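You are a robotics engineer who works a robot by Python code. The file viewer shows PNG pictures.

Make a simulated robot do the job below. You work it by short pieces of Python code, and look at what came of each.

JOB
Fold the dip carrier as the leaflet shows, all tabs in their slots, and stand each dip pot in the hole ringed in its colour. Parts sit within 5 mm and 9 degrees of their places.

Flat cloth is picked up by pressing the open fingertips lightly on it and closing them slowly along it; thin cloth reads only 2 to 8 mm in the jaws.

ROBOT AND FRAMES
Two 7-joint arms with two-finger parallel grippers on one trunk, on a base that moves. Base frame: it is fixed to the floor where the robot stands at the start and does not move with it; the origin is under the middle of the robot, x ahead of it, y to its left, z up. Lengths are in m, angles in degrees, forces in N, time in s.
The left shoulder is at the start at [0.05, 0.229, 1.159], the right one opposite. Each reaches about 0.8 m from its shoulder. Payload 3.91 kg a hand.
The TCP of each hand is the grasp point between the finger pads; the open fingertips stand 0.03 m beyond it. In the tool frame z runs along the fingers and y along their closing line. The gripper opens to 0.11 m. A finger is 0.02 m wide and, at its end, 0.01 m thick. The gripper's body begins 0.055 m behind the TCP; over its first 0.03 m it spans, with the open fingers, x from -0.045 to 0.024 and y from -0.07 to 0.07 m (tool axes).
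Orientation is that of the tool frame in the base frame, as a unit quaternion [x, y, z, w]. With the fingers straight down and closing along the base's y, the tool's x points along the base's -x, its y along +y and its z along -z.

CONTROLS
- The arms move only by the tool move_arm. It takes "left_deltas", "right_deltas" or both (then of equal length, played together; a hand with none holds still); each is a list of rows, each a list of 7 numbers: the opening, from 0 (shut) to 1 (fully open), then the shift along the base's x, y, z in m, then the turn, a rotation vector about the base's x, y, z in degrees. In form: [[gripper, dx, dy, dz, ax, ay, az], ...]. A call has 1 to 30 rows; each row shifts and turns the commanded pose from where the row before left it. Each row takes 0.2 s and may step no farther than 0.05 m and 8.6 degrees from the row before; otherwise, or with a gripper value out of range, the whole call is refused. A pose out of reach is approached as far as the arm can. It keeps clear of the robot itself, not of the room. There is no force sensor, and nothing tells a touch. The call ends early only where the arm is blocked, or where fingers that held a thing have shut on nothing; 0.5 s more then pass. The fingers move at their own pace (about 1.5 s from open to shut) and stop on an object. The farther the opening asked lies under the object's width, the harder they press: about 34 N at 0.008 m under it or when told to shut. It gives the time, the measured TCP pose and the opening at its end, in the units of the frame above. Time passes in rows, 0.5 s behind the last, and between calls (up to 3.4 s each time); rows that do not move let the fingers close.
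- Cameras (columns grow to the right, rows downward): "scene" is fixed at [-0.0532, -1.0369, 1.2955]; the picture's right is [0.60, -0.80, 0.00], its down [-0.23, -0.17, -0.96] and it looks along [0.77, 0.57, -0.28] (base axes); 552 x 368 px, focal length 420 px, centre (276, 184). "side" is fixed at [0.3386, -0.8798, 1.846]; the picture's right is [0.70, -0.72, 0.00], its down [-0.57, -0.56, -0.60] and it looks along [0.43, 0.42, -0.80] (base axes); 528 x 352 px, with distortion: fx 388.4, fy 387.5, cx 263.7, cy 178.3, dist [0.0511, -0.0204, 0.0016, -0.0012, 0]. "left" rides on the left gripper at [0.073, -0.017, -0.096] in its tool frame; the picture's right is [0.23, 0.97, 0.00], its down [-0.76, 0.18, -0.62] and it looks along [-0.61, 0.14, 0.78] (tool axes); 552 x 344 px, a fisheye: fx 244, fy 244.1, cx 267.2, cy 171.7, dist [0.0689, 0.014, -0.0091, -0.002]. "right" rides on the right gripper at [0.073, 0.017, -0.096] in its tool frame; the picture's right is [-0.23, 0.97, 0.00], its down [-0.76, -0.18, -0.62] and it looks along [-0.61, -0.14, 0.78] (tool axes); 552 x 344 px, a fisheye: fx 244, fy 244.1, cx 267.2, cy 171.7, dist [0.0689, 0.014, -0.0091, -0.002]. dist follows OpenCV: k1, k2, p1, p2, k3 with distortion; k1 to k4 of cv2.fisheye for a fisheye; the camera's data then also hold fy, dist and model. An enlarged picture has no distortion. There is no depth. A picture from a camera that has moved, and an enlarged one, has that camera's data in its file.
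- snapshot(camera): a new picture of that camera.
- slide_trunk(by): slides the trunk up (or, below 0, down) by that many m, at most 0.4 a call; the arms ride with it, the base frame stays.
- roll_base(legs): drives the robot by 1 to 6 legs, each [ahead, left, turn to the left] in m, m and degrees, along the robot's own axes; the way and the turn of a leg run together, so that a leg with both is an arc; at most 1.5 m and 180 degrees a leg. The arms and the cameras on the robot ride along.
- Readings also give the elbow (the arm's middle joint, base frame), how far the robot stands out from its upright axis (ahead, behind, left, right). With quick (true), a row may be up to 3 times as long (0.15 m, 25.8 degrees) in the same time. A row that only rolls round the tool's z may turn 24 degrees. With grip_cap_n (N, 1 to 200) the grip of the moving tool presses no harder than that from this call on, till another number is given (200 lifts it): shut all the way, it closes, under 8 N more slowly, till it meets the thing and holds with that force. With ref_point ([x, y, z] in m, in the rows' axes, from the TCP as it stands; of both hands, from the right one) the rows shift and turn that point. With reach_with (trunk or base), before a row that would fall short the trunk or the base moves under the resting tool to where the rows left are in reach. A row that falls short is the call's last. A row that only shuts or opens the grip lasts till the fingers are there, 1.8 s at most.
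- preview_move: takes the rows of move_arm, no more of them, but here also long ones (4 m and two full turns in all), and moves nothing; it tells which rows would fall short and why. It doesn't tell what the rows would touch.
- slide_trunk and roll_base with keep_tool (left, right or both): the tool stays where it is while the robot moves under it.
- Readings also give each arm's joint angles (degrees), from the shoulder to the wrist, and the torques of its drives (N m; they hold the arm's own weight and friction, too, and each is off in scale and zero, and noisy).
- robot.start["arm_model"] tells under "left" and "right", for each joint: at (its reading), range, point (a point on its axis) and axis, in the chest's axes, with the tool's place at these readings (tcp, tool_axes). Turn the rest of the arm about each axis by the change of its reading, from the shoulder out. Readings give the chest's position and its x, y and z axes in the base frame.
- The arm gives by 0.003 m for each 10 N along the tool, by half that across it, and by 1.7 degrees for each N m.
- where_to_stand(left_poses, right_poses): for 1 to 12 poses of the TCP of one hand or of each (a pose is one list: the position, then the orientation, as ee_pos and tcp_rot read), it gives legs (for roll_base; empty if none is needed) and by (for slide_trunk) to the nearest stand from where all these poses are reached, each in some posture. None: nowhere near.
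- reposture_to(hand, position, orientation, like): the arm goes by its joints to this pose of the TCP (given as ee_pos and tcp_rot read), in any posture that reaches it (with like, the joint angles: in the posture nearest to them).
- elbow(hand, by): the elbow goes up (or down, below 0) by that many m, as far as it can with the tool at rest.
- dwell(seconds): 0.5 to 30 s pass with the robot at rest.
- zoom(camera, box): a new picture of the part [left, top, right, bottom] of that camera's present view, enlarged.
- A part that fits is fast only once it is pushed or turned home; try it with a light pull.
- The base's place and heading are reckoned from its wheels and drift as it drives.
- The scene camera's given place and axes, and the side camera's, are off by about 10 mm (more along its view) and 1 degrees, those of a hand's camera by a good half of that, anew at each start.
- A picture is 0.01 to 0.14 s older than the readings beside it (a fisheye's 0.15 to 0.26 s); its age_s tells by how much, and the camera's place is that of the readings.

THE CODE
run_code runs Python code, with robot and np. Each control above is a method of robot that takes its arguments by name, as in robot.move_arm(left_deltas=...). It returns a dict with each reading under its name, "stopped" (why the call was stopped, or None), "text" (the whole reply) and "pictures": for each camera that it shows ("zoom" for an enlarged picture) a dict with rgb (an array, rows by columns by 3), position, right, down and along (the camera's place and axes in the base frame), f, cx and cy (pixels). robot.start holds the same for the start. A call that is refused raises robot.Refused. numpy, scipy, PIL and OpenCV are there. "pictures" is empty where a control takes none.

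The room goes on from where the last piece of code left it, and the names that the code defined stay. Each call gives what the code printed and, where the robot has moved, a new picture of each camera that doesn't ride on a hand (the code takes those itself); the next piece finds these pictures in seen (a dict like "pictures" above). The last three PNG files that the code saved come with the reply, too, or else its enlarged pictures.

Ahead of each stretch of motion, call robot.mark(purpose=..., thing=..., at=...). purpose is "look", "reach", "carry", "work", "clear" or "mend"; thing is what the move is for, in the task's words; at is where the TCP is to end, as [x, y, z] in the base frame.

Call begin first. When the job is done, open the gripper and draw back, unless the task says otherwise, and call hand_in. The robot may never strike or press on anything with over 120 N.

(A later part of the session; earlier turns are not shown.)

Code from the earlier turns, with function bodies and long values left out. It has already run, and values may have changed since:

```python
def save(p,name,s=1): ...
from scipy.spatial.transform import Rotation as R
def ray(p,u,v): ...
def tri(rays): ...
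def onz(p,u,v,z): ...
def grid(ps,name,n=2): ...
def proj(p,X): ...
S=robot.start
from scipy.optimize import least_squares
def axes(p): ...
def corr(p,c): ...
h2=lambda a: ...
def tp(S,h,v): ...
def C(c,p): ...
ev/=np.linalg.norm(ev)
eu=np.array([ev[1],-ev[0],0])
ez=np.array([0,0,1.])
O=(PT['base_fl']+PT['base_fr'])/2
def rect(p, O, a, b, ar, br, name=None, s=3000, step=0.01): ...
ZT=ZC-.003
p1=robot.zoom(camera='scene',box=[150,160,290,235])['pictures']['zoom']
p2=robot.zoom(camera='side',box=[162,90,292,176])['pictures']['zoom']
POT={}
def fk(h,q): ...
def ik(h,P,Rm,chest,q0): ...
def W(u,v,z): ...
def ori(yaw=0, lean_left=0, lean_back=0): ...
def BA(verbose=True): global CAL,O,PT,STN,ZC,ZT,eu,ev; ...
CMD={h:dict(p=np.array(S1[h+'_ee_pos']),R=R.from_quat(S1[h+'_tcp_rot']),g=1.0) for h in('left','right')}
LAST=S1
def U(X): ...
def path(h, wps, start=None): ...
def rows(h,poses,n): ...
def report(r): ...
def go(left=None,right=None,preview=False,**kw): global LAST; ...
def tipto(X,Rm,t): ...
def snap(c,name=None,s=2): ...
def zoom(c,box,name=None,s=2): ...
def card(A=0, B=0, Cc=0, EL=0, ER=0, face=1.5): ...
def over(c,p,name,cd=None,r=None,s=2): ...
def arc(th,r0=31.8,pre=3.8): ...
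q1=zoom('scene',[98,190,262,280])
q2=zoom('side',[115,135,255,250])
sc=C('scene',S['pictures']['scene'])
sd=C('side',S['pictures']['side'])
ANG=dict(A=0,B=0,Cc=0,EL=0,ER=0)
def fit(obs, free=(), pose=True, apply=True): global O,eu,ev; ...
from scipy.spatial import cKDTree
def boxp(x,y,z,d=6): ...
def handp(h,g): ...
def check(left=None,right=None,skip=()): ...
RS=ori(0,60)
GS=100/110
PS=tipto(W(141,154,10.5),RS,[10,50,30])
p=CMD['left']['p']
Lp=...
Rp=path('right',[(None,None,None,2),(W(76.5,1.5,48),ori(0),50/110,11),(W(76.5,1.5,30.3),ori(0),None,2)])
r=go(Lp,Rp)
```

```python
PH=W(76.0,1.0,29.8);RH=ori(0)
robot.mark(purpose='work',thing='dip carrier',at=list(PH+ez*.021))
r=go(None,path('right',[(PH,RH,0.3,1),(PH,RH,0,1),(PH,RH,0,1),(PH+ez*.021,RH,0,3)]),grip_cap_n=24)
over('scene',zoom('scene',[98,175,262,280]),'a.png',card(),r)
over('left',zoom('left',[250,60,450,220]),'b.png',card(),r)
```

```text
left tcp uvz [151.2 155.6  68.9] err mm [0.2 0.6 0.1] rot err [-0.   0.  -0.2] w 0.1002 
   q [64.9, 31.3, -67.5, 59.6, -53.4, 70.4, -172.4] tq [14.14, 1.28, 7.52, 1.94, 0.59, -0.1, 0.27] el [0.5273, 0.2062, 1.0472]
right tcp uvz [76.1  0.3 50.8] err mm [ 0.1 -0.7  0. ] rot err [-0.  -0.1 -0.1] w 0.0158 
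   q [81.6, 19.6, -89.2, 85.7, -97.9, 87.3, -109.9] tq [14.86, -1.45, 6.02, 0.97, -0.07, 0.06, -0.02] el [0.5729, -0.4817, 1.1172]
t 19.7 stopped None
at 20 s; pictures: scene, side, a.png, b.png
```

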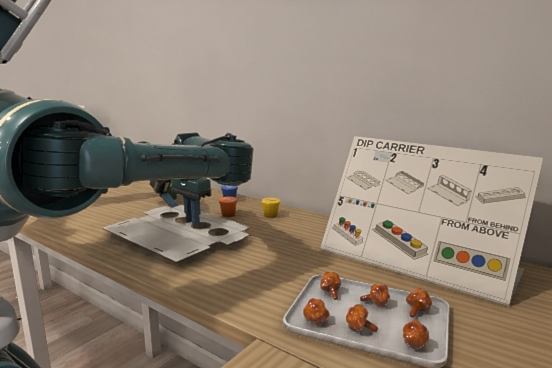

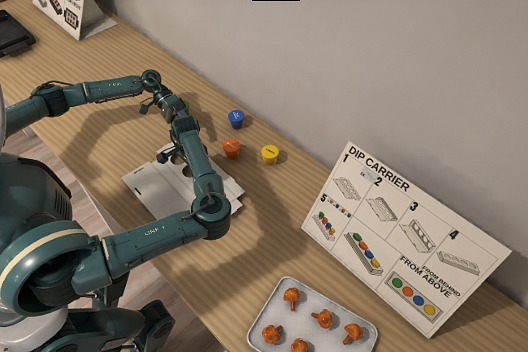

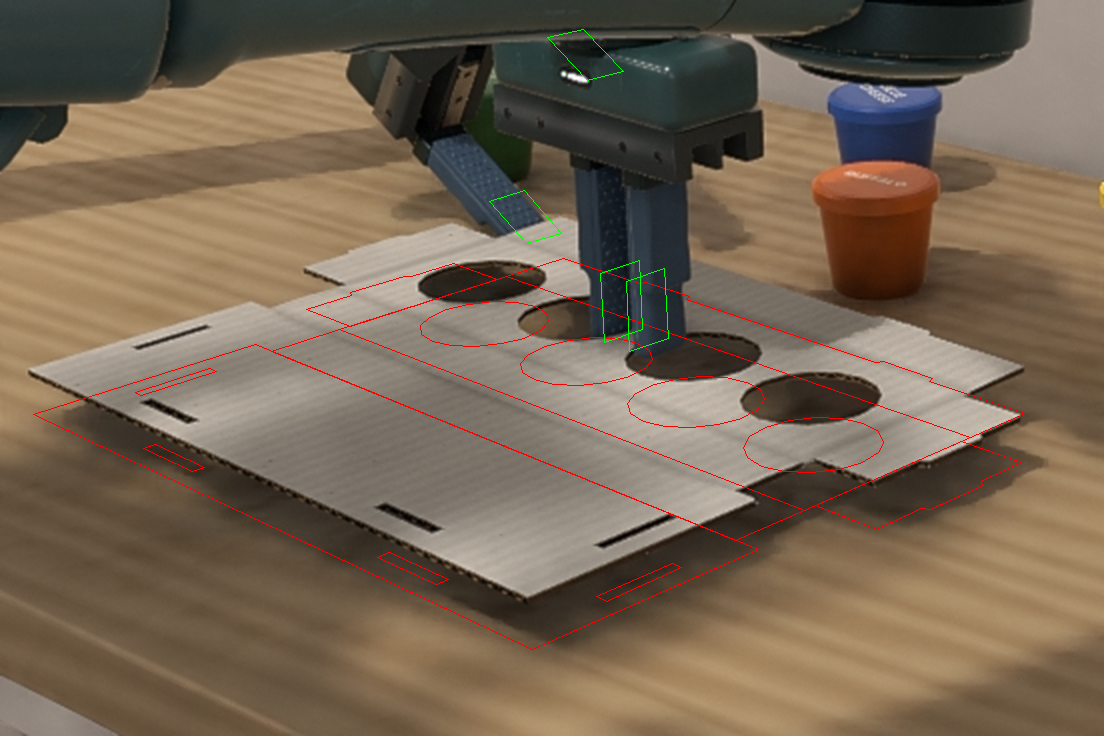

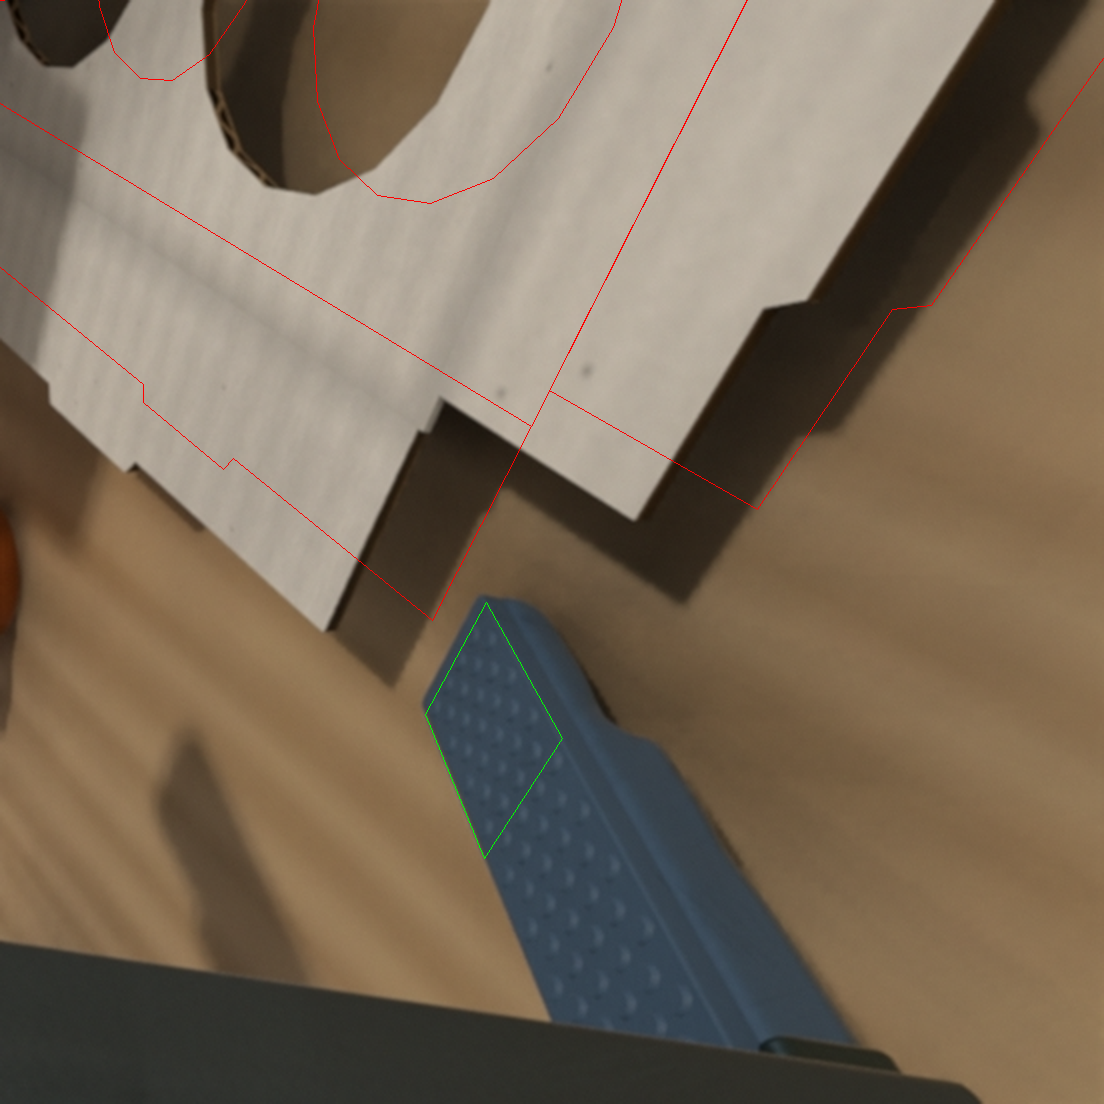

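```python
PS=tipto(W(140,131,10.5),RS,[10,50,30])
Lp=path('left',[(PS,RS,GS,2)])
Rp=path('right',[(None,None,None,2),(PH-ez*.008,RH,0,5)])
robot.mark(purpose='work',thing='dip carrier, long flap',at=list(PS))
r=go(Lp,Rp)
over('scene',zoom('scene',[98,175,262,280]),'a.png',card(Cc=40),r)
over('left',zoom('left',[250,60,450,220]),'b.png',card(Cc=40),r)
snap('right','c.png');
```

```text
left tcp uvz [147.7 133.1  67.9] err mm [-2.3  1.1 -0.9] rot err [-0.1 -0.4 -0.2] w 0.1006 
   q [64.7, 29.5, -67.9, 60.7, -54.5, 68.0, -170.9] tq [15.94, 0.29, 8.36, 4.44, 1.26, 0.25, 0.5] el [0.5281, 0.1971, 1.0483]
right tcp uvz [77.6  0.7 30.4] err mm [ 1.6 -0.3  8.6] rot err [-0.1 -0.1  0.1] w 0.0164 
   q [79.8, 19.0, -90.2, 84.1, -99.3, 85.5, -110.7] tq [7.03, -0.5, 1.08, -0.83, -0.59, -0.9, -0.09] el [0.5734, -0.4807, 1.105]
t 21.4 stopped None
at 22 s; pictures: scene, side, a.png, b.png, c.png
```

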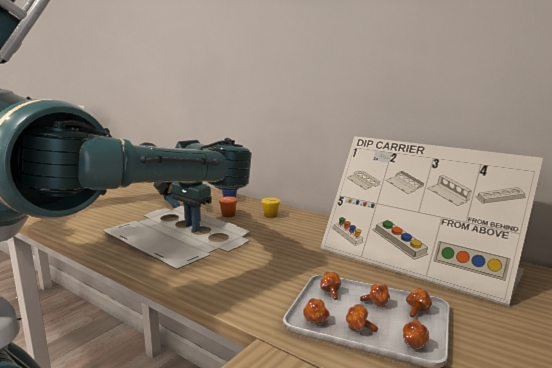

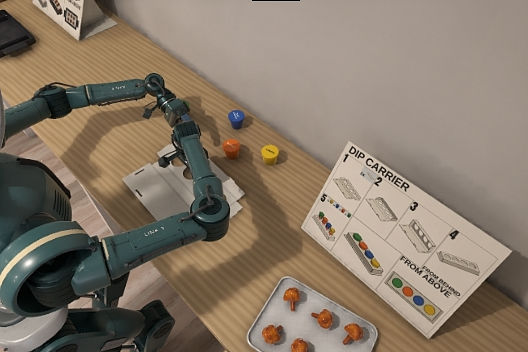

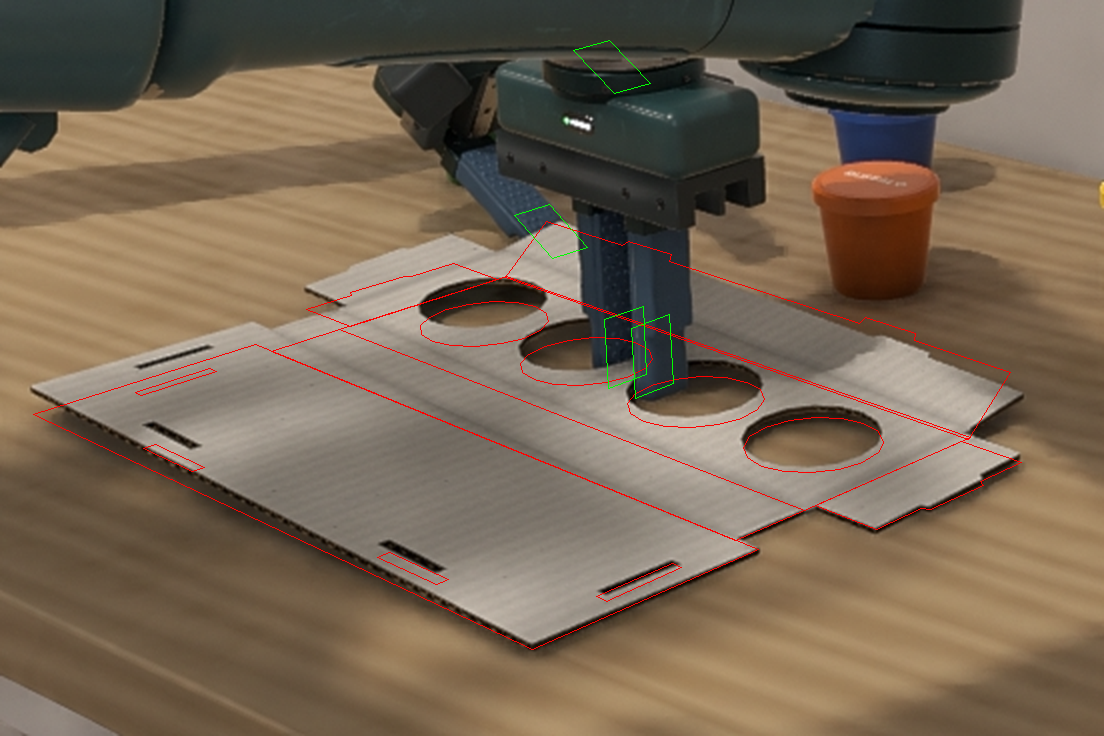

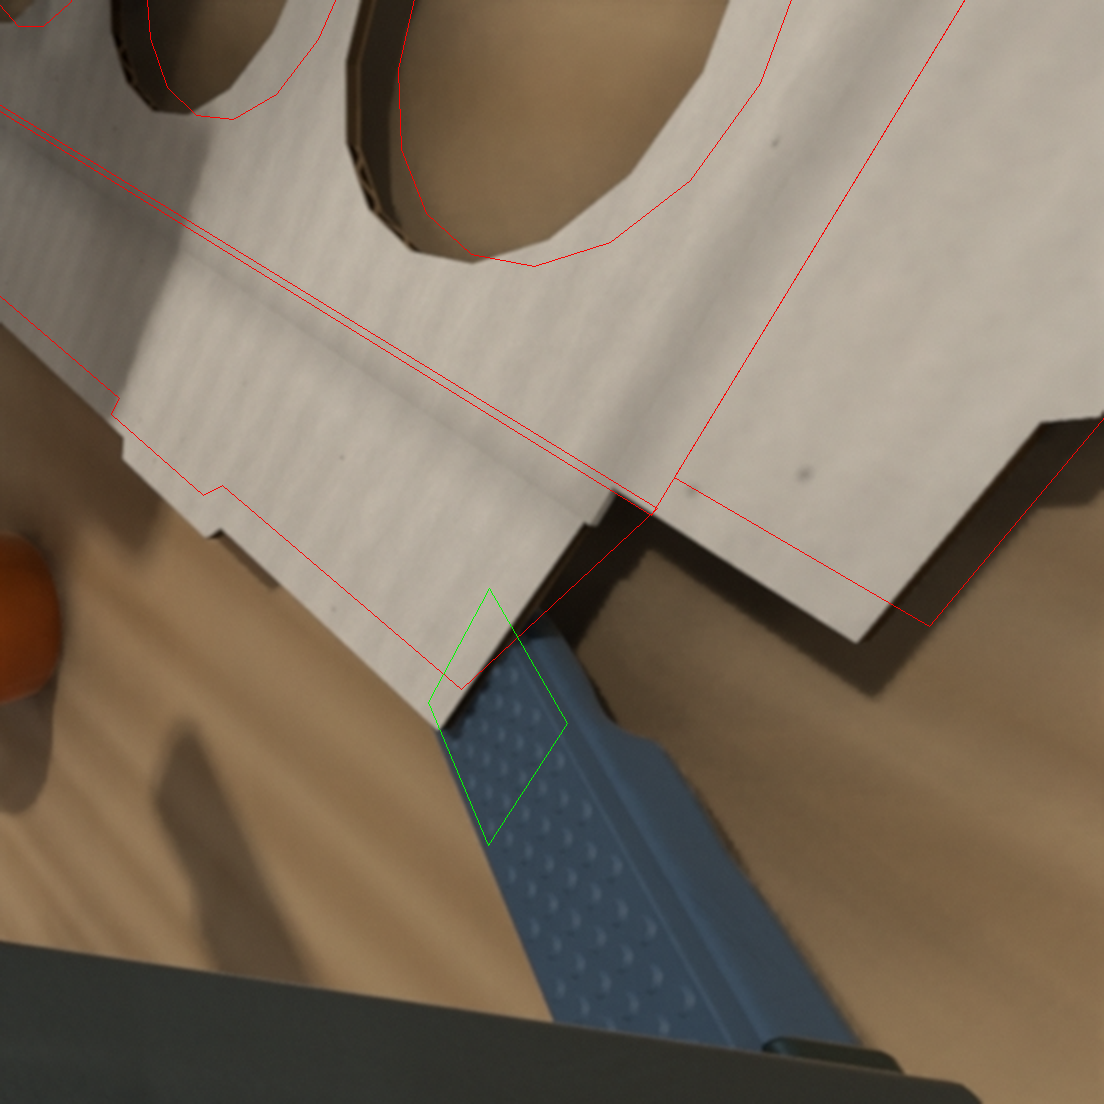

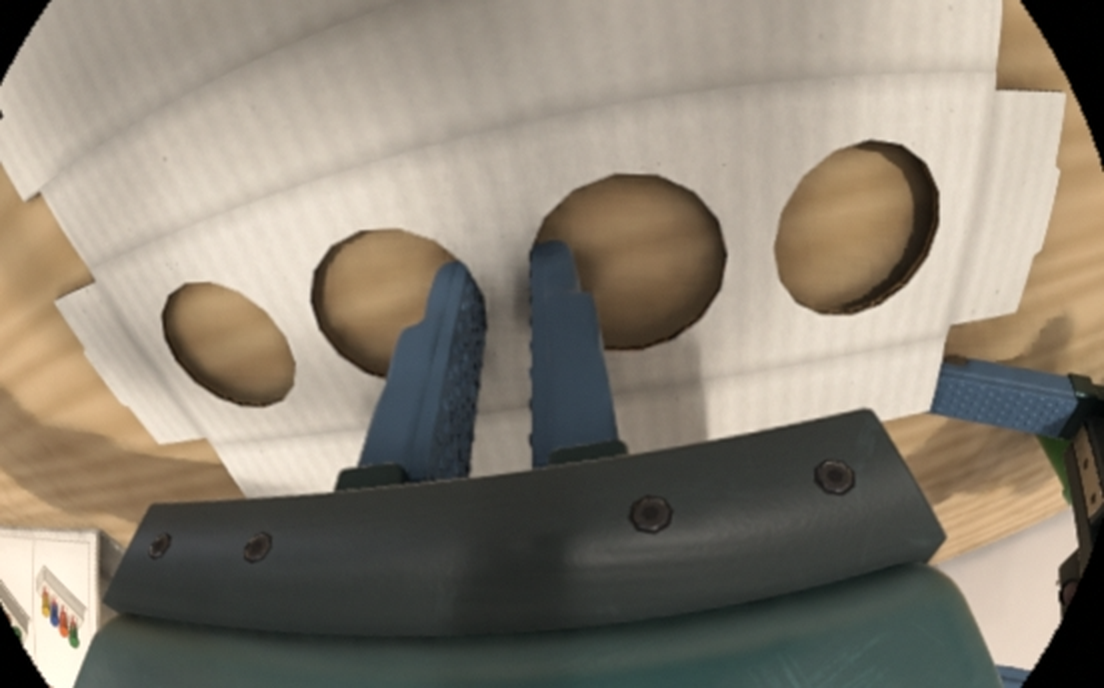

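```python
def force(h,q,dt,tip):
    q=np.array(q,float);J=[]
    f=lambda q:(lambda a:a[0]+a[1]@np.array(tip)/1000)(fk(h,q))
    for i in range(7):
        d=np.zeros(7);d[i]=.1;J.append((f(q+d)-f(q-d))/np.radians(.2))
    w=1/np.array([.6,.6,.5,.5,.1,.1,.06]);J=np.array(J)
    F=np.linalg.lstsq(J*w[:,None],np.array(dt)*w,rcond=None)[0]
    return np.round([F@eu,F@ev,F[2]],1),np.round(J@F-dt,2)
print(force('left',LAST['left_joint angles'],np.array(LAST['left_joint torques'])-[14.2,1.0,7.2,2.2,.59,-.17,.28],[10,50,16]))
print(force('right',LAST['right_joint angles'],np.array(LAST['right_joint torques'])-[14.0,-.7,5.6,.9,-.07,0,-.02],[0,0,30]))
print(force('right',[78.0, 21.5, -85.8, 77.8, -101.4, 87.0, -30.8],np.array([10.63, -1.7, 3.68, 4.02, 1.87, 1.33, -0.11])-[14.3,-.6,5.6,.9,-.07,0,-.02],[0,36,30]))
zoom('right',[200,100,330,210],'a.png');zoom('scene',[165,205,225,245],'b.png')
r=robot.snapshot(camera='left');print(r['text'])
```

```text
(array([-2.7, -0.3,  4.2]), array([-0.37,  0.06, -0.16, -1.07,  0.11,  0.03, -0.05]))
(array([  3.8,   2.9, -18.4]), array([ 0.1 , -0.18, -0.16,  0.33, -0.02,  0.01,  0.07]))
(array([-10.7,  -0.6,  -0.9]), array([ 0.02, -0.42,  0.2 , -0.84,  0.05, -0.03,  0.11]))
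taken
at 22 s; pictures: a.png, b.png
```

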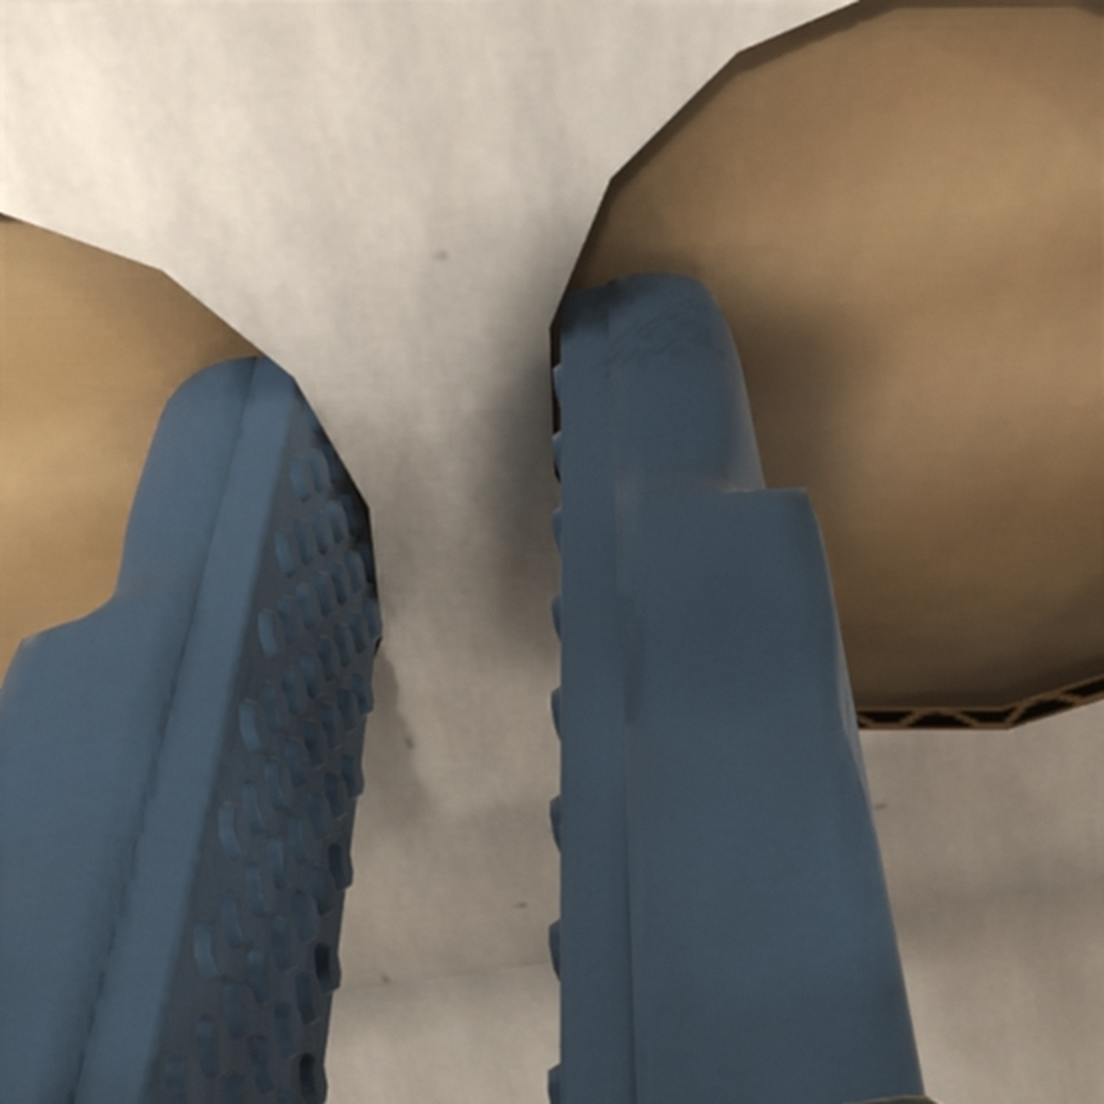

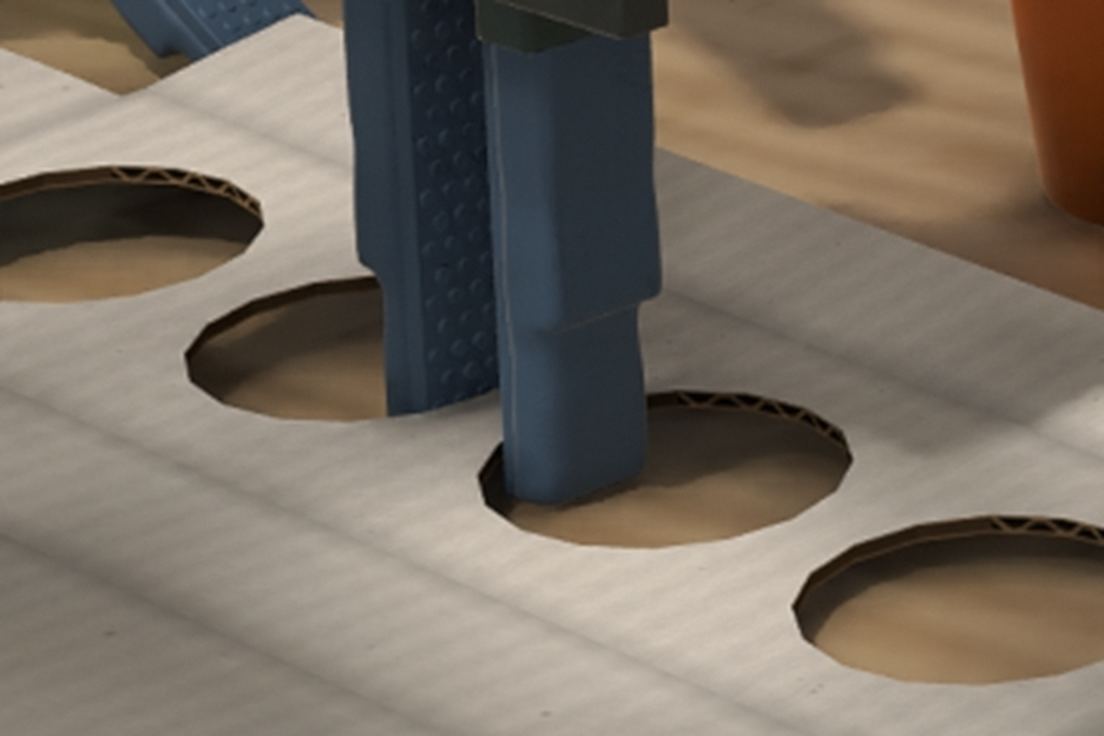

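```python
PH2=W(87,0,33-15)
Rp=path('right',[(PH,RH,36/110,2),(W(78,0,54),RH,50/110,2),(W(87,0,54),RH,1,4),(W(87,0,36),RH,1,3),(PH2,RH,1,4)])
check(None,Rp)
robot.mark(purpose='mend',thing='dip carrier, top panel',at=list(W(87,0,33)))
```

```text
hands | L finger z, body z, pots | R finger z, body z, pots
[[ 41  42  41  40  38  36  34  32  32  32  32  31  31  31  32]
 [  2   2   2   2   2   2   2   2   2   2   2   2   2   2   2]
 [ 41  41  41  41  41  41  41  41  41  41  41  41  41  41  41]
 [ 23  23  23  23  23  23  23  23  23  23  23  23  23  23  23]
 [ -4   0  12  24  24  24  24  24  18  12   6   2  -3  -7 -12]
 [ 81  85  97 109 109 109 109 109 103  97  91  87  82  78  73]
 [ 77  79  85  92  91  89  87  86  82  77  73  70  68  65  63]]
at 22 s; pictures: none, as the robot has not moved
```

```python
r=go(None,Rp,grip_cap_n=200)
over('scene',zoom('scene',[98,175,262,280]),'a.png',card(Cc=40),r)
over('left',zoom('left',[250,60,450,220]),'b.png',card(Cc=40),r)
snap('right','c.png')
print(force('left',LAST['left_joint angles'],np.array(LAST['left_joint torques'])-[14.2,1.0,7.2,2.2,.59,-.17,.28],[10,50,16]))
print(force('right',LAST['right_joint angles'],np.array(LAST['right_joint torques'])-[14.0,-.7,5.6,.9,-.07,0,-.02],[0,0,30]))
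```

```text
left tcp uvz [147.3 133.3  67.8] err mm [-2.7  1.3 -1. ] rot err [-0.1 -0.6 -0.2] w 0.1007 
   q [64.5, 29.5, -67.8, 60.5, -54.5, 67.9, -171.4] tq [16.39, -0.07, 8.96, 3.53, 1.51, 0.47, 0.51] el [0.5295, 0.1962, 1.0455]
right tcp uvz [88.9 -0.8 39. ] err mm [ 1.9 -0.8 21. ] rot err [ 1.5 -1.  -0.2] w 0.1095 
   q [80.1, 19.5, -89.2, 82.6, -98.9, 84.6, -112.6] tq [-0.75, -1.58, -5.49, -1.83, -0.81, -0.76, 0.02] el [0.5732, -0.4814, 1.1085]
t 24.9 stopped None
(array([-3.5,  0.3,  5.8]), array([-0.23,  0.58, -0.36,  0.07,  0.06, -0.03, -0.01]))
(array([  4.8,   3.2, -37.2]), array([-0.49,  1.5 ,  0.51,  0.28,  0.04, -0.05, -0.04]))
at 25 s; pictures: scene, side, a.png, b.png, c.png
```

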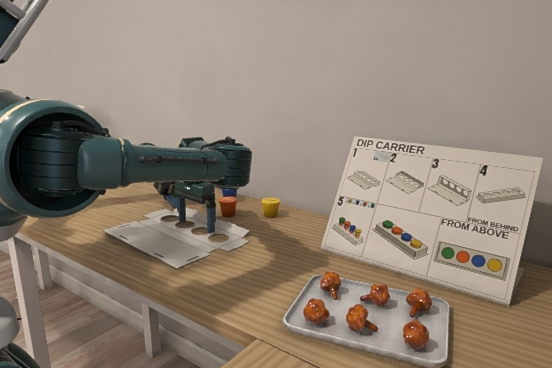

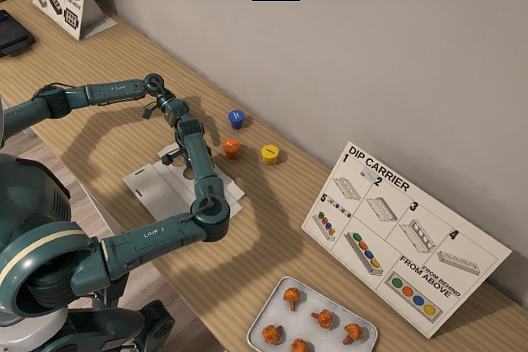

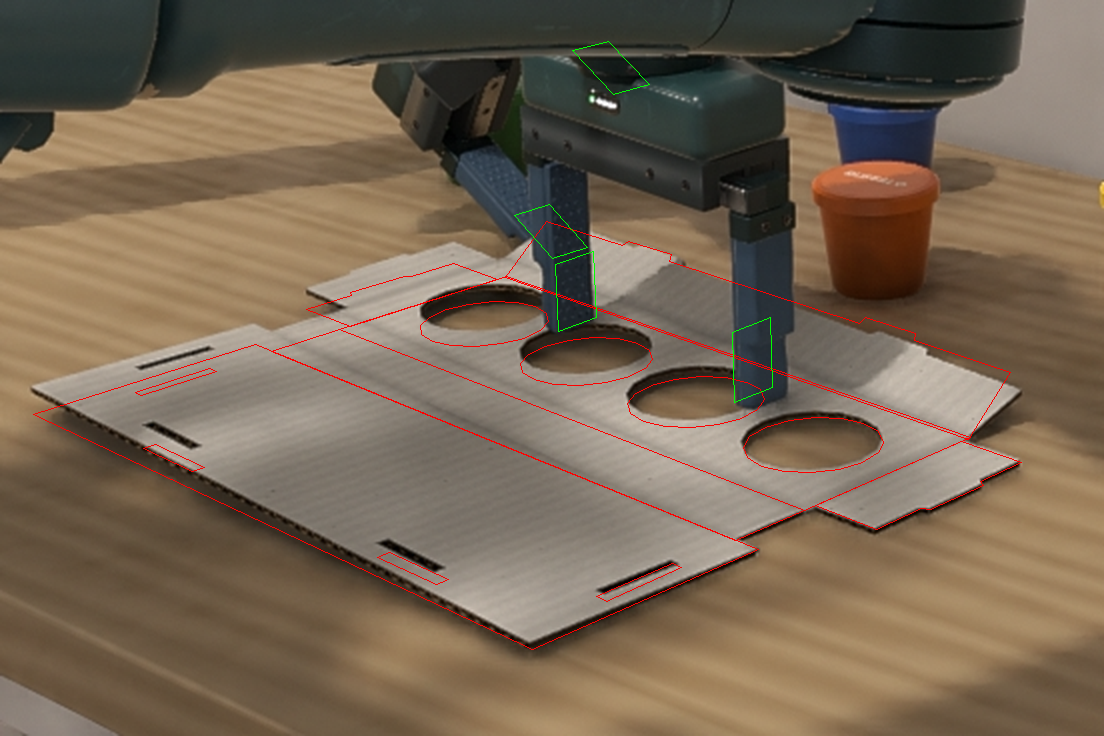

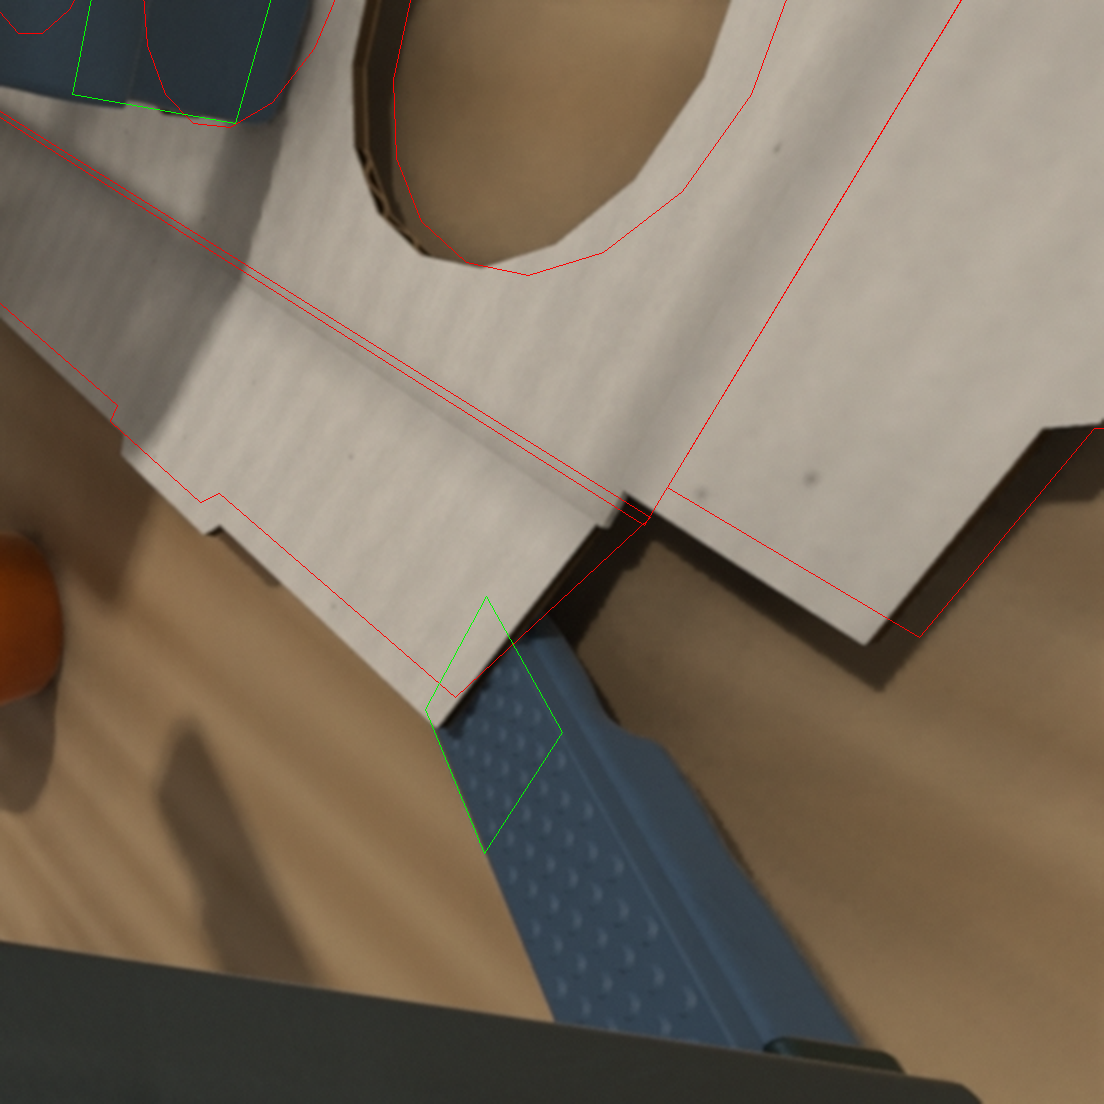

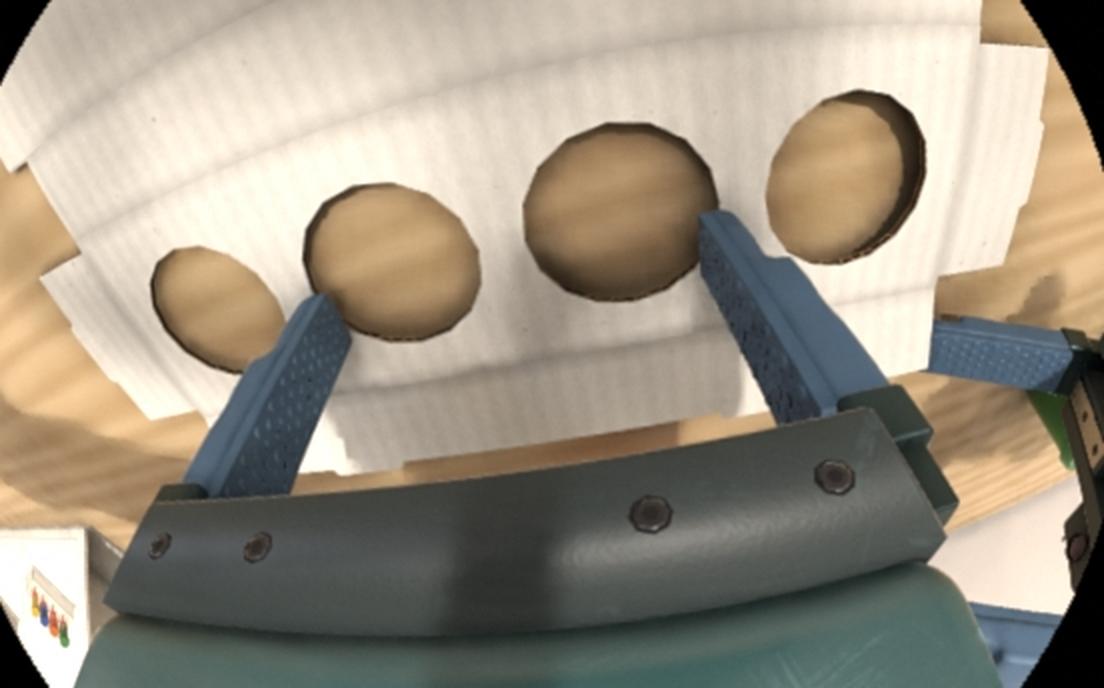

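```python
def fw_pose(th,beta,w,ff,rad=27.5,vc=142.5):
    t=np.radians(th);Rm=ori(0,60,beta)
    u=121+rad*np.cos(t)+(1.3-ff)*np.sin(t);z=1.5+rad*np.sin(t)+(ff-1.3)*np.cos(t)
    return (tipto(W(u,vc,z),Rm,[10,w/2,16.5]),Rm,w/110,1)
PS2=tipto(W(145.5,131,10.5),RS,[10,50,30])
Lp=path('left',[(None,None,None,2),(PS2,RS,GS,2),(None,None,None,2),fw_pose(34,0,90,4),fw_pose(40,0,80,6),fw_pose(50,2,72,7),fw_pose(62,5,72,7),fw_pose(75,10,72,7),fw_pose(88,16,72,7)])
Rp=path('right',[(W(88,0,39),RH,1,2),(None,None,None,2),(W(88,0,12),RH,1,4)])
check(Lp,Rp);go(Lp,Rp,preview=True)
check(path('left',[fw_pose(125,40,72,7)])[-1:],[(W(88,0,33),RH,1)])
```

```text
hands | L finger z, body z, pots | R finger z, body z, pots
[[ 31  30  33  36  36  36  35  35  33  28  26  26]
 [  2   2   2   2   2   2   4   7  11  13  14  14]
 [ 41  41  41  41  41  41  38  38  37  39  38  36]
 [ 23  23  21  19  19  19  19  19  24  32  41  51]
 [ -1   9   9   9   2  -4 -11 -18 -18 -18 -18 -18]
 [ 84  94  94  94  87  81  74  67  67  67  67  67]
 [ 68  75  75  75  70  66  63  60  60  60  60  60]]
12 every row is in reach
hands | L finger z, body z, pots | R finger z, body z, pots
[[18]
 [ 9]
 [21]
 [80]
 [ 3]
 [88]
 [71]]
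at 25 s; pictures: scene, side
```

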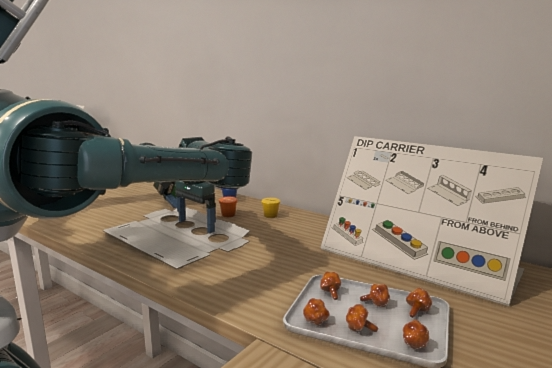

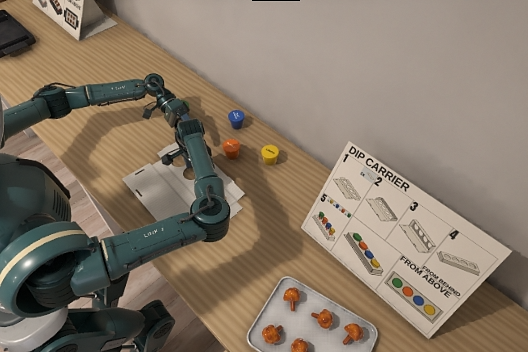

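```python
robot.mark(purpose='work',thing='dip carrier, long flap',at=list(Lp[-1][0]))
rest=Lp[9:]
r=go(Lp[:9],Rp)
def look(th):
    over('scene',zoom('scene',[98,175,262,280]),'a.png',card(Cc=th),LAST)
    over('left',zoom('left',[230,60,430,220]),'b.png',card(Cc=th),LAST)
    print(force('left',LAST['left_joint angles'],np.array(LAST['left_joint torques'])-[14.2,1.0,7.2,2.2,.59,-.17,.28],[10,36,16]))
    print(force('right',LAST['right_joint angles'],np.array(LAST['right_joint torques'])-[14.0,-.7,5.6,.9,-.07,0,-.02],[0,0,30]))
look(50)
```

```text
left tcp uvz [142.6 141.5  63. ] err mm [-0.4  2.7 -3. ] rot err [ 0.5 -1.1 -0.1] w 0.0741 
   q [63.1, 31.8, -67.5, 63.8, -55.5, 66.0, -172.6] tq [18.5, -1.86, 11.72, 8.06, 3.42, 0.98, 0.77] el [0.5199, 0.2071, 1.0417]
right tcp uvz [88.9  0.4 34.3] err mm [ 0.9  0.4 22.3] rot err [-0.1 -0.7  0.2] w 0.1095 
   q [80.1, 18.3, -90.0, 81.3, -99.2, 85.4, -113.0] tq [-2.95, -0.89, -5.81, -2.48, -1.11, -2.15, 0.17] el [0.5756, -0.4747, 1.1067]
t 27.2 stopped None
(array([-8.2, -3.1, 14.6]), array([ 0.74, -0.53, -0.75, -1.22,  0.07,  0.06, -0.08]))
(array([  8.6,   7. , -44.2]), array([-0.23, -0.04,  0.17,  0.37, -0.03,  0.01, -0.19]))
at 27 s; pictures: scene, side, a.png, b.png
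```

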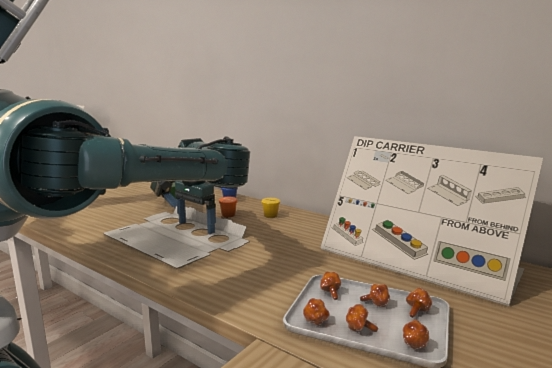

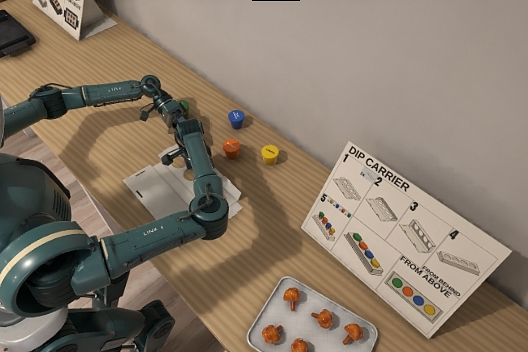

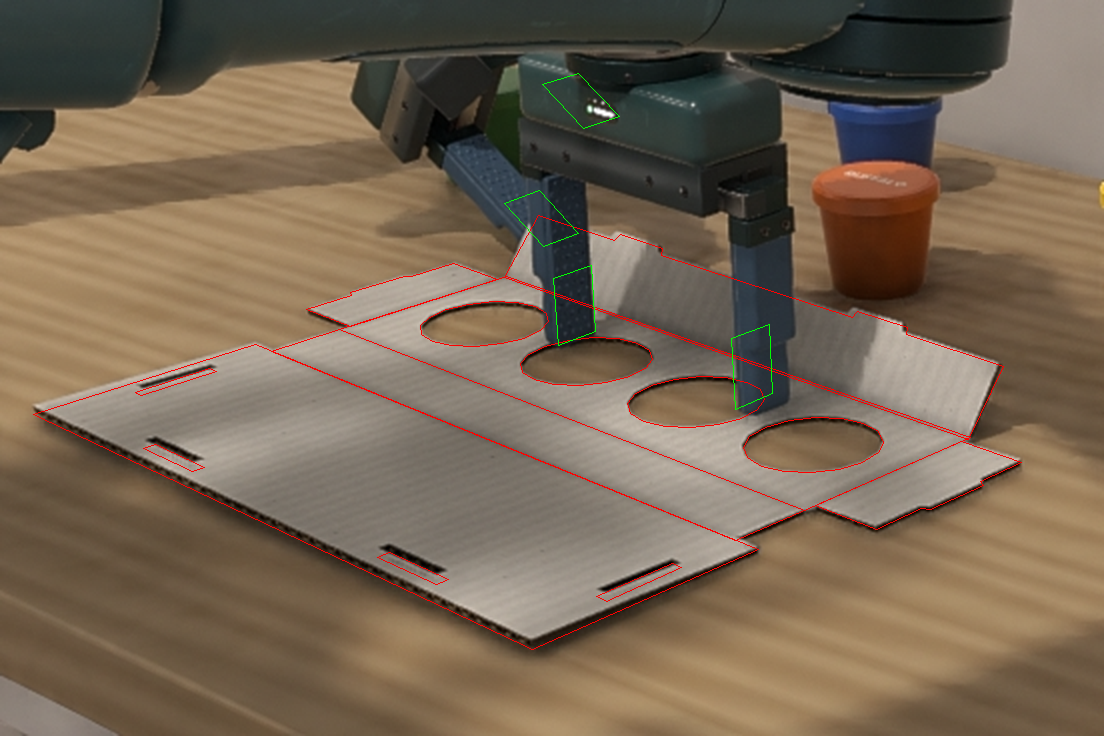

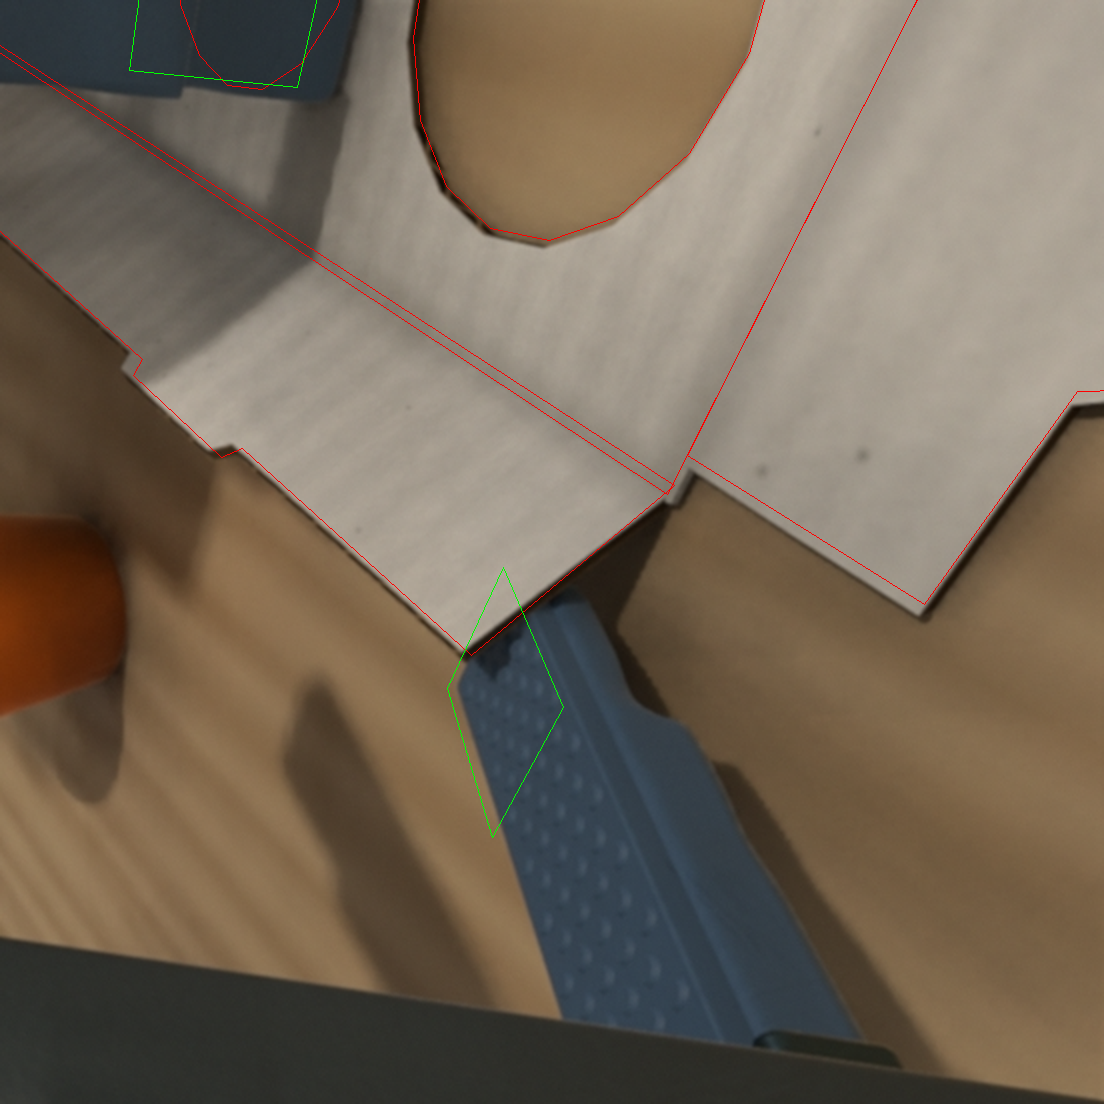

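```python
Lp=path('left',[fw_pose(62,6,72,6,28,141),fw_pose(75,12,72,5,28,141),fw_pose(88,19,72,5,28,141),fw_pose(101,26,72,5,28,141)])
r=go(Lp)
look(101);snap('right','c.png');
```

```text
left tcp uvz [115.1 138.7  76.2] err mm [11.3  1.5  8.1] rot err [0.7 4.4 0.2] w 0.0721 
   q [37.5, 24.9, -26.6, 83.5, -90.6, 74.0, -173.0] tq [8.45, 0.75, 3.7, 4.61, 1.18, 1.18, 0.49] el [0.4622, 0.182, 0.9469]
right tcp uvz [88.5  0.6 34.3] err mm [ 0.5  0.6 22.3] rot err [-0.1 -0.8  0.5] w 0.1095 
   q [80.0, 18.2, -90.1, 81.2, -99.4, 85.2, -113.2] tq [-3.91, -0.06, -5.83, -2.06, -0.9, -1.79, 0.13] el [0.5756, -0.4747, 1.1067]
t 28.4 stopped None
(array([-6.5, -3.9, -3.8]), array([ 2.06, -1.65,  0.28, -2.14, -0.02,  0.1 ,  0.07]))
(array([  7.1,   5.9, -44.4]), array([ 0.19, -0.59, -0.26,  0.11, -0.03,  0.02, -0.15]))
at 28 s; pictures: scene, side, a.png, b.png, c.png
```

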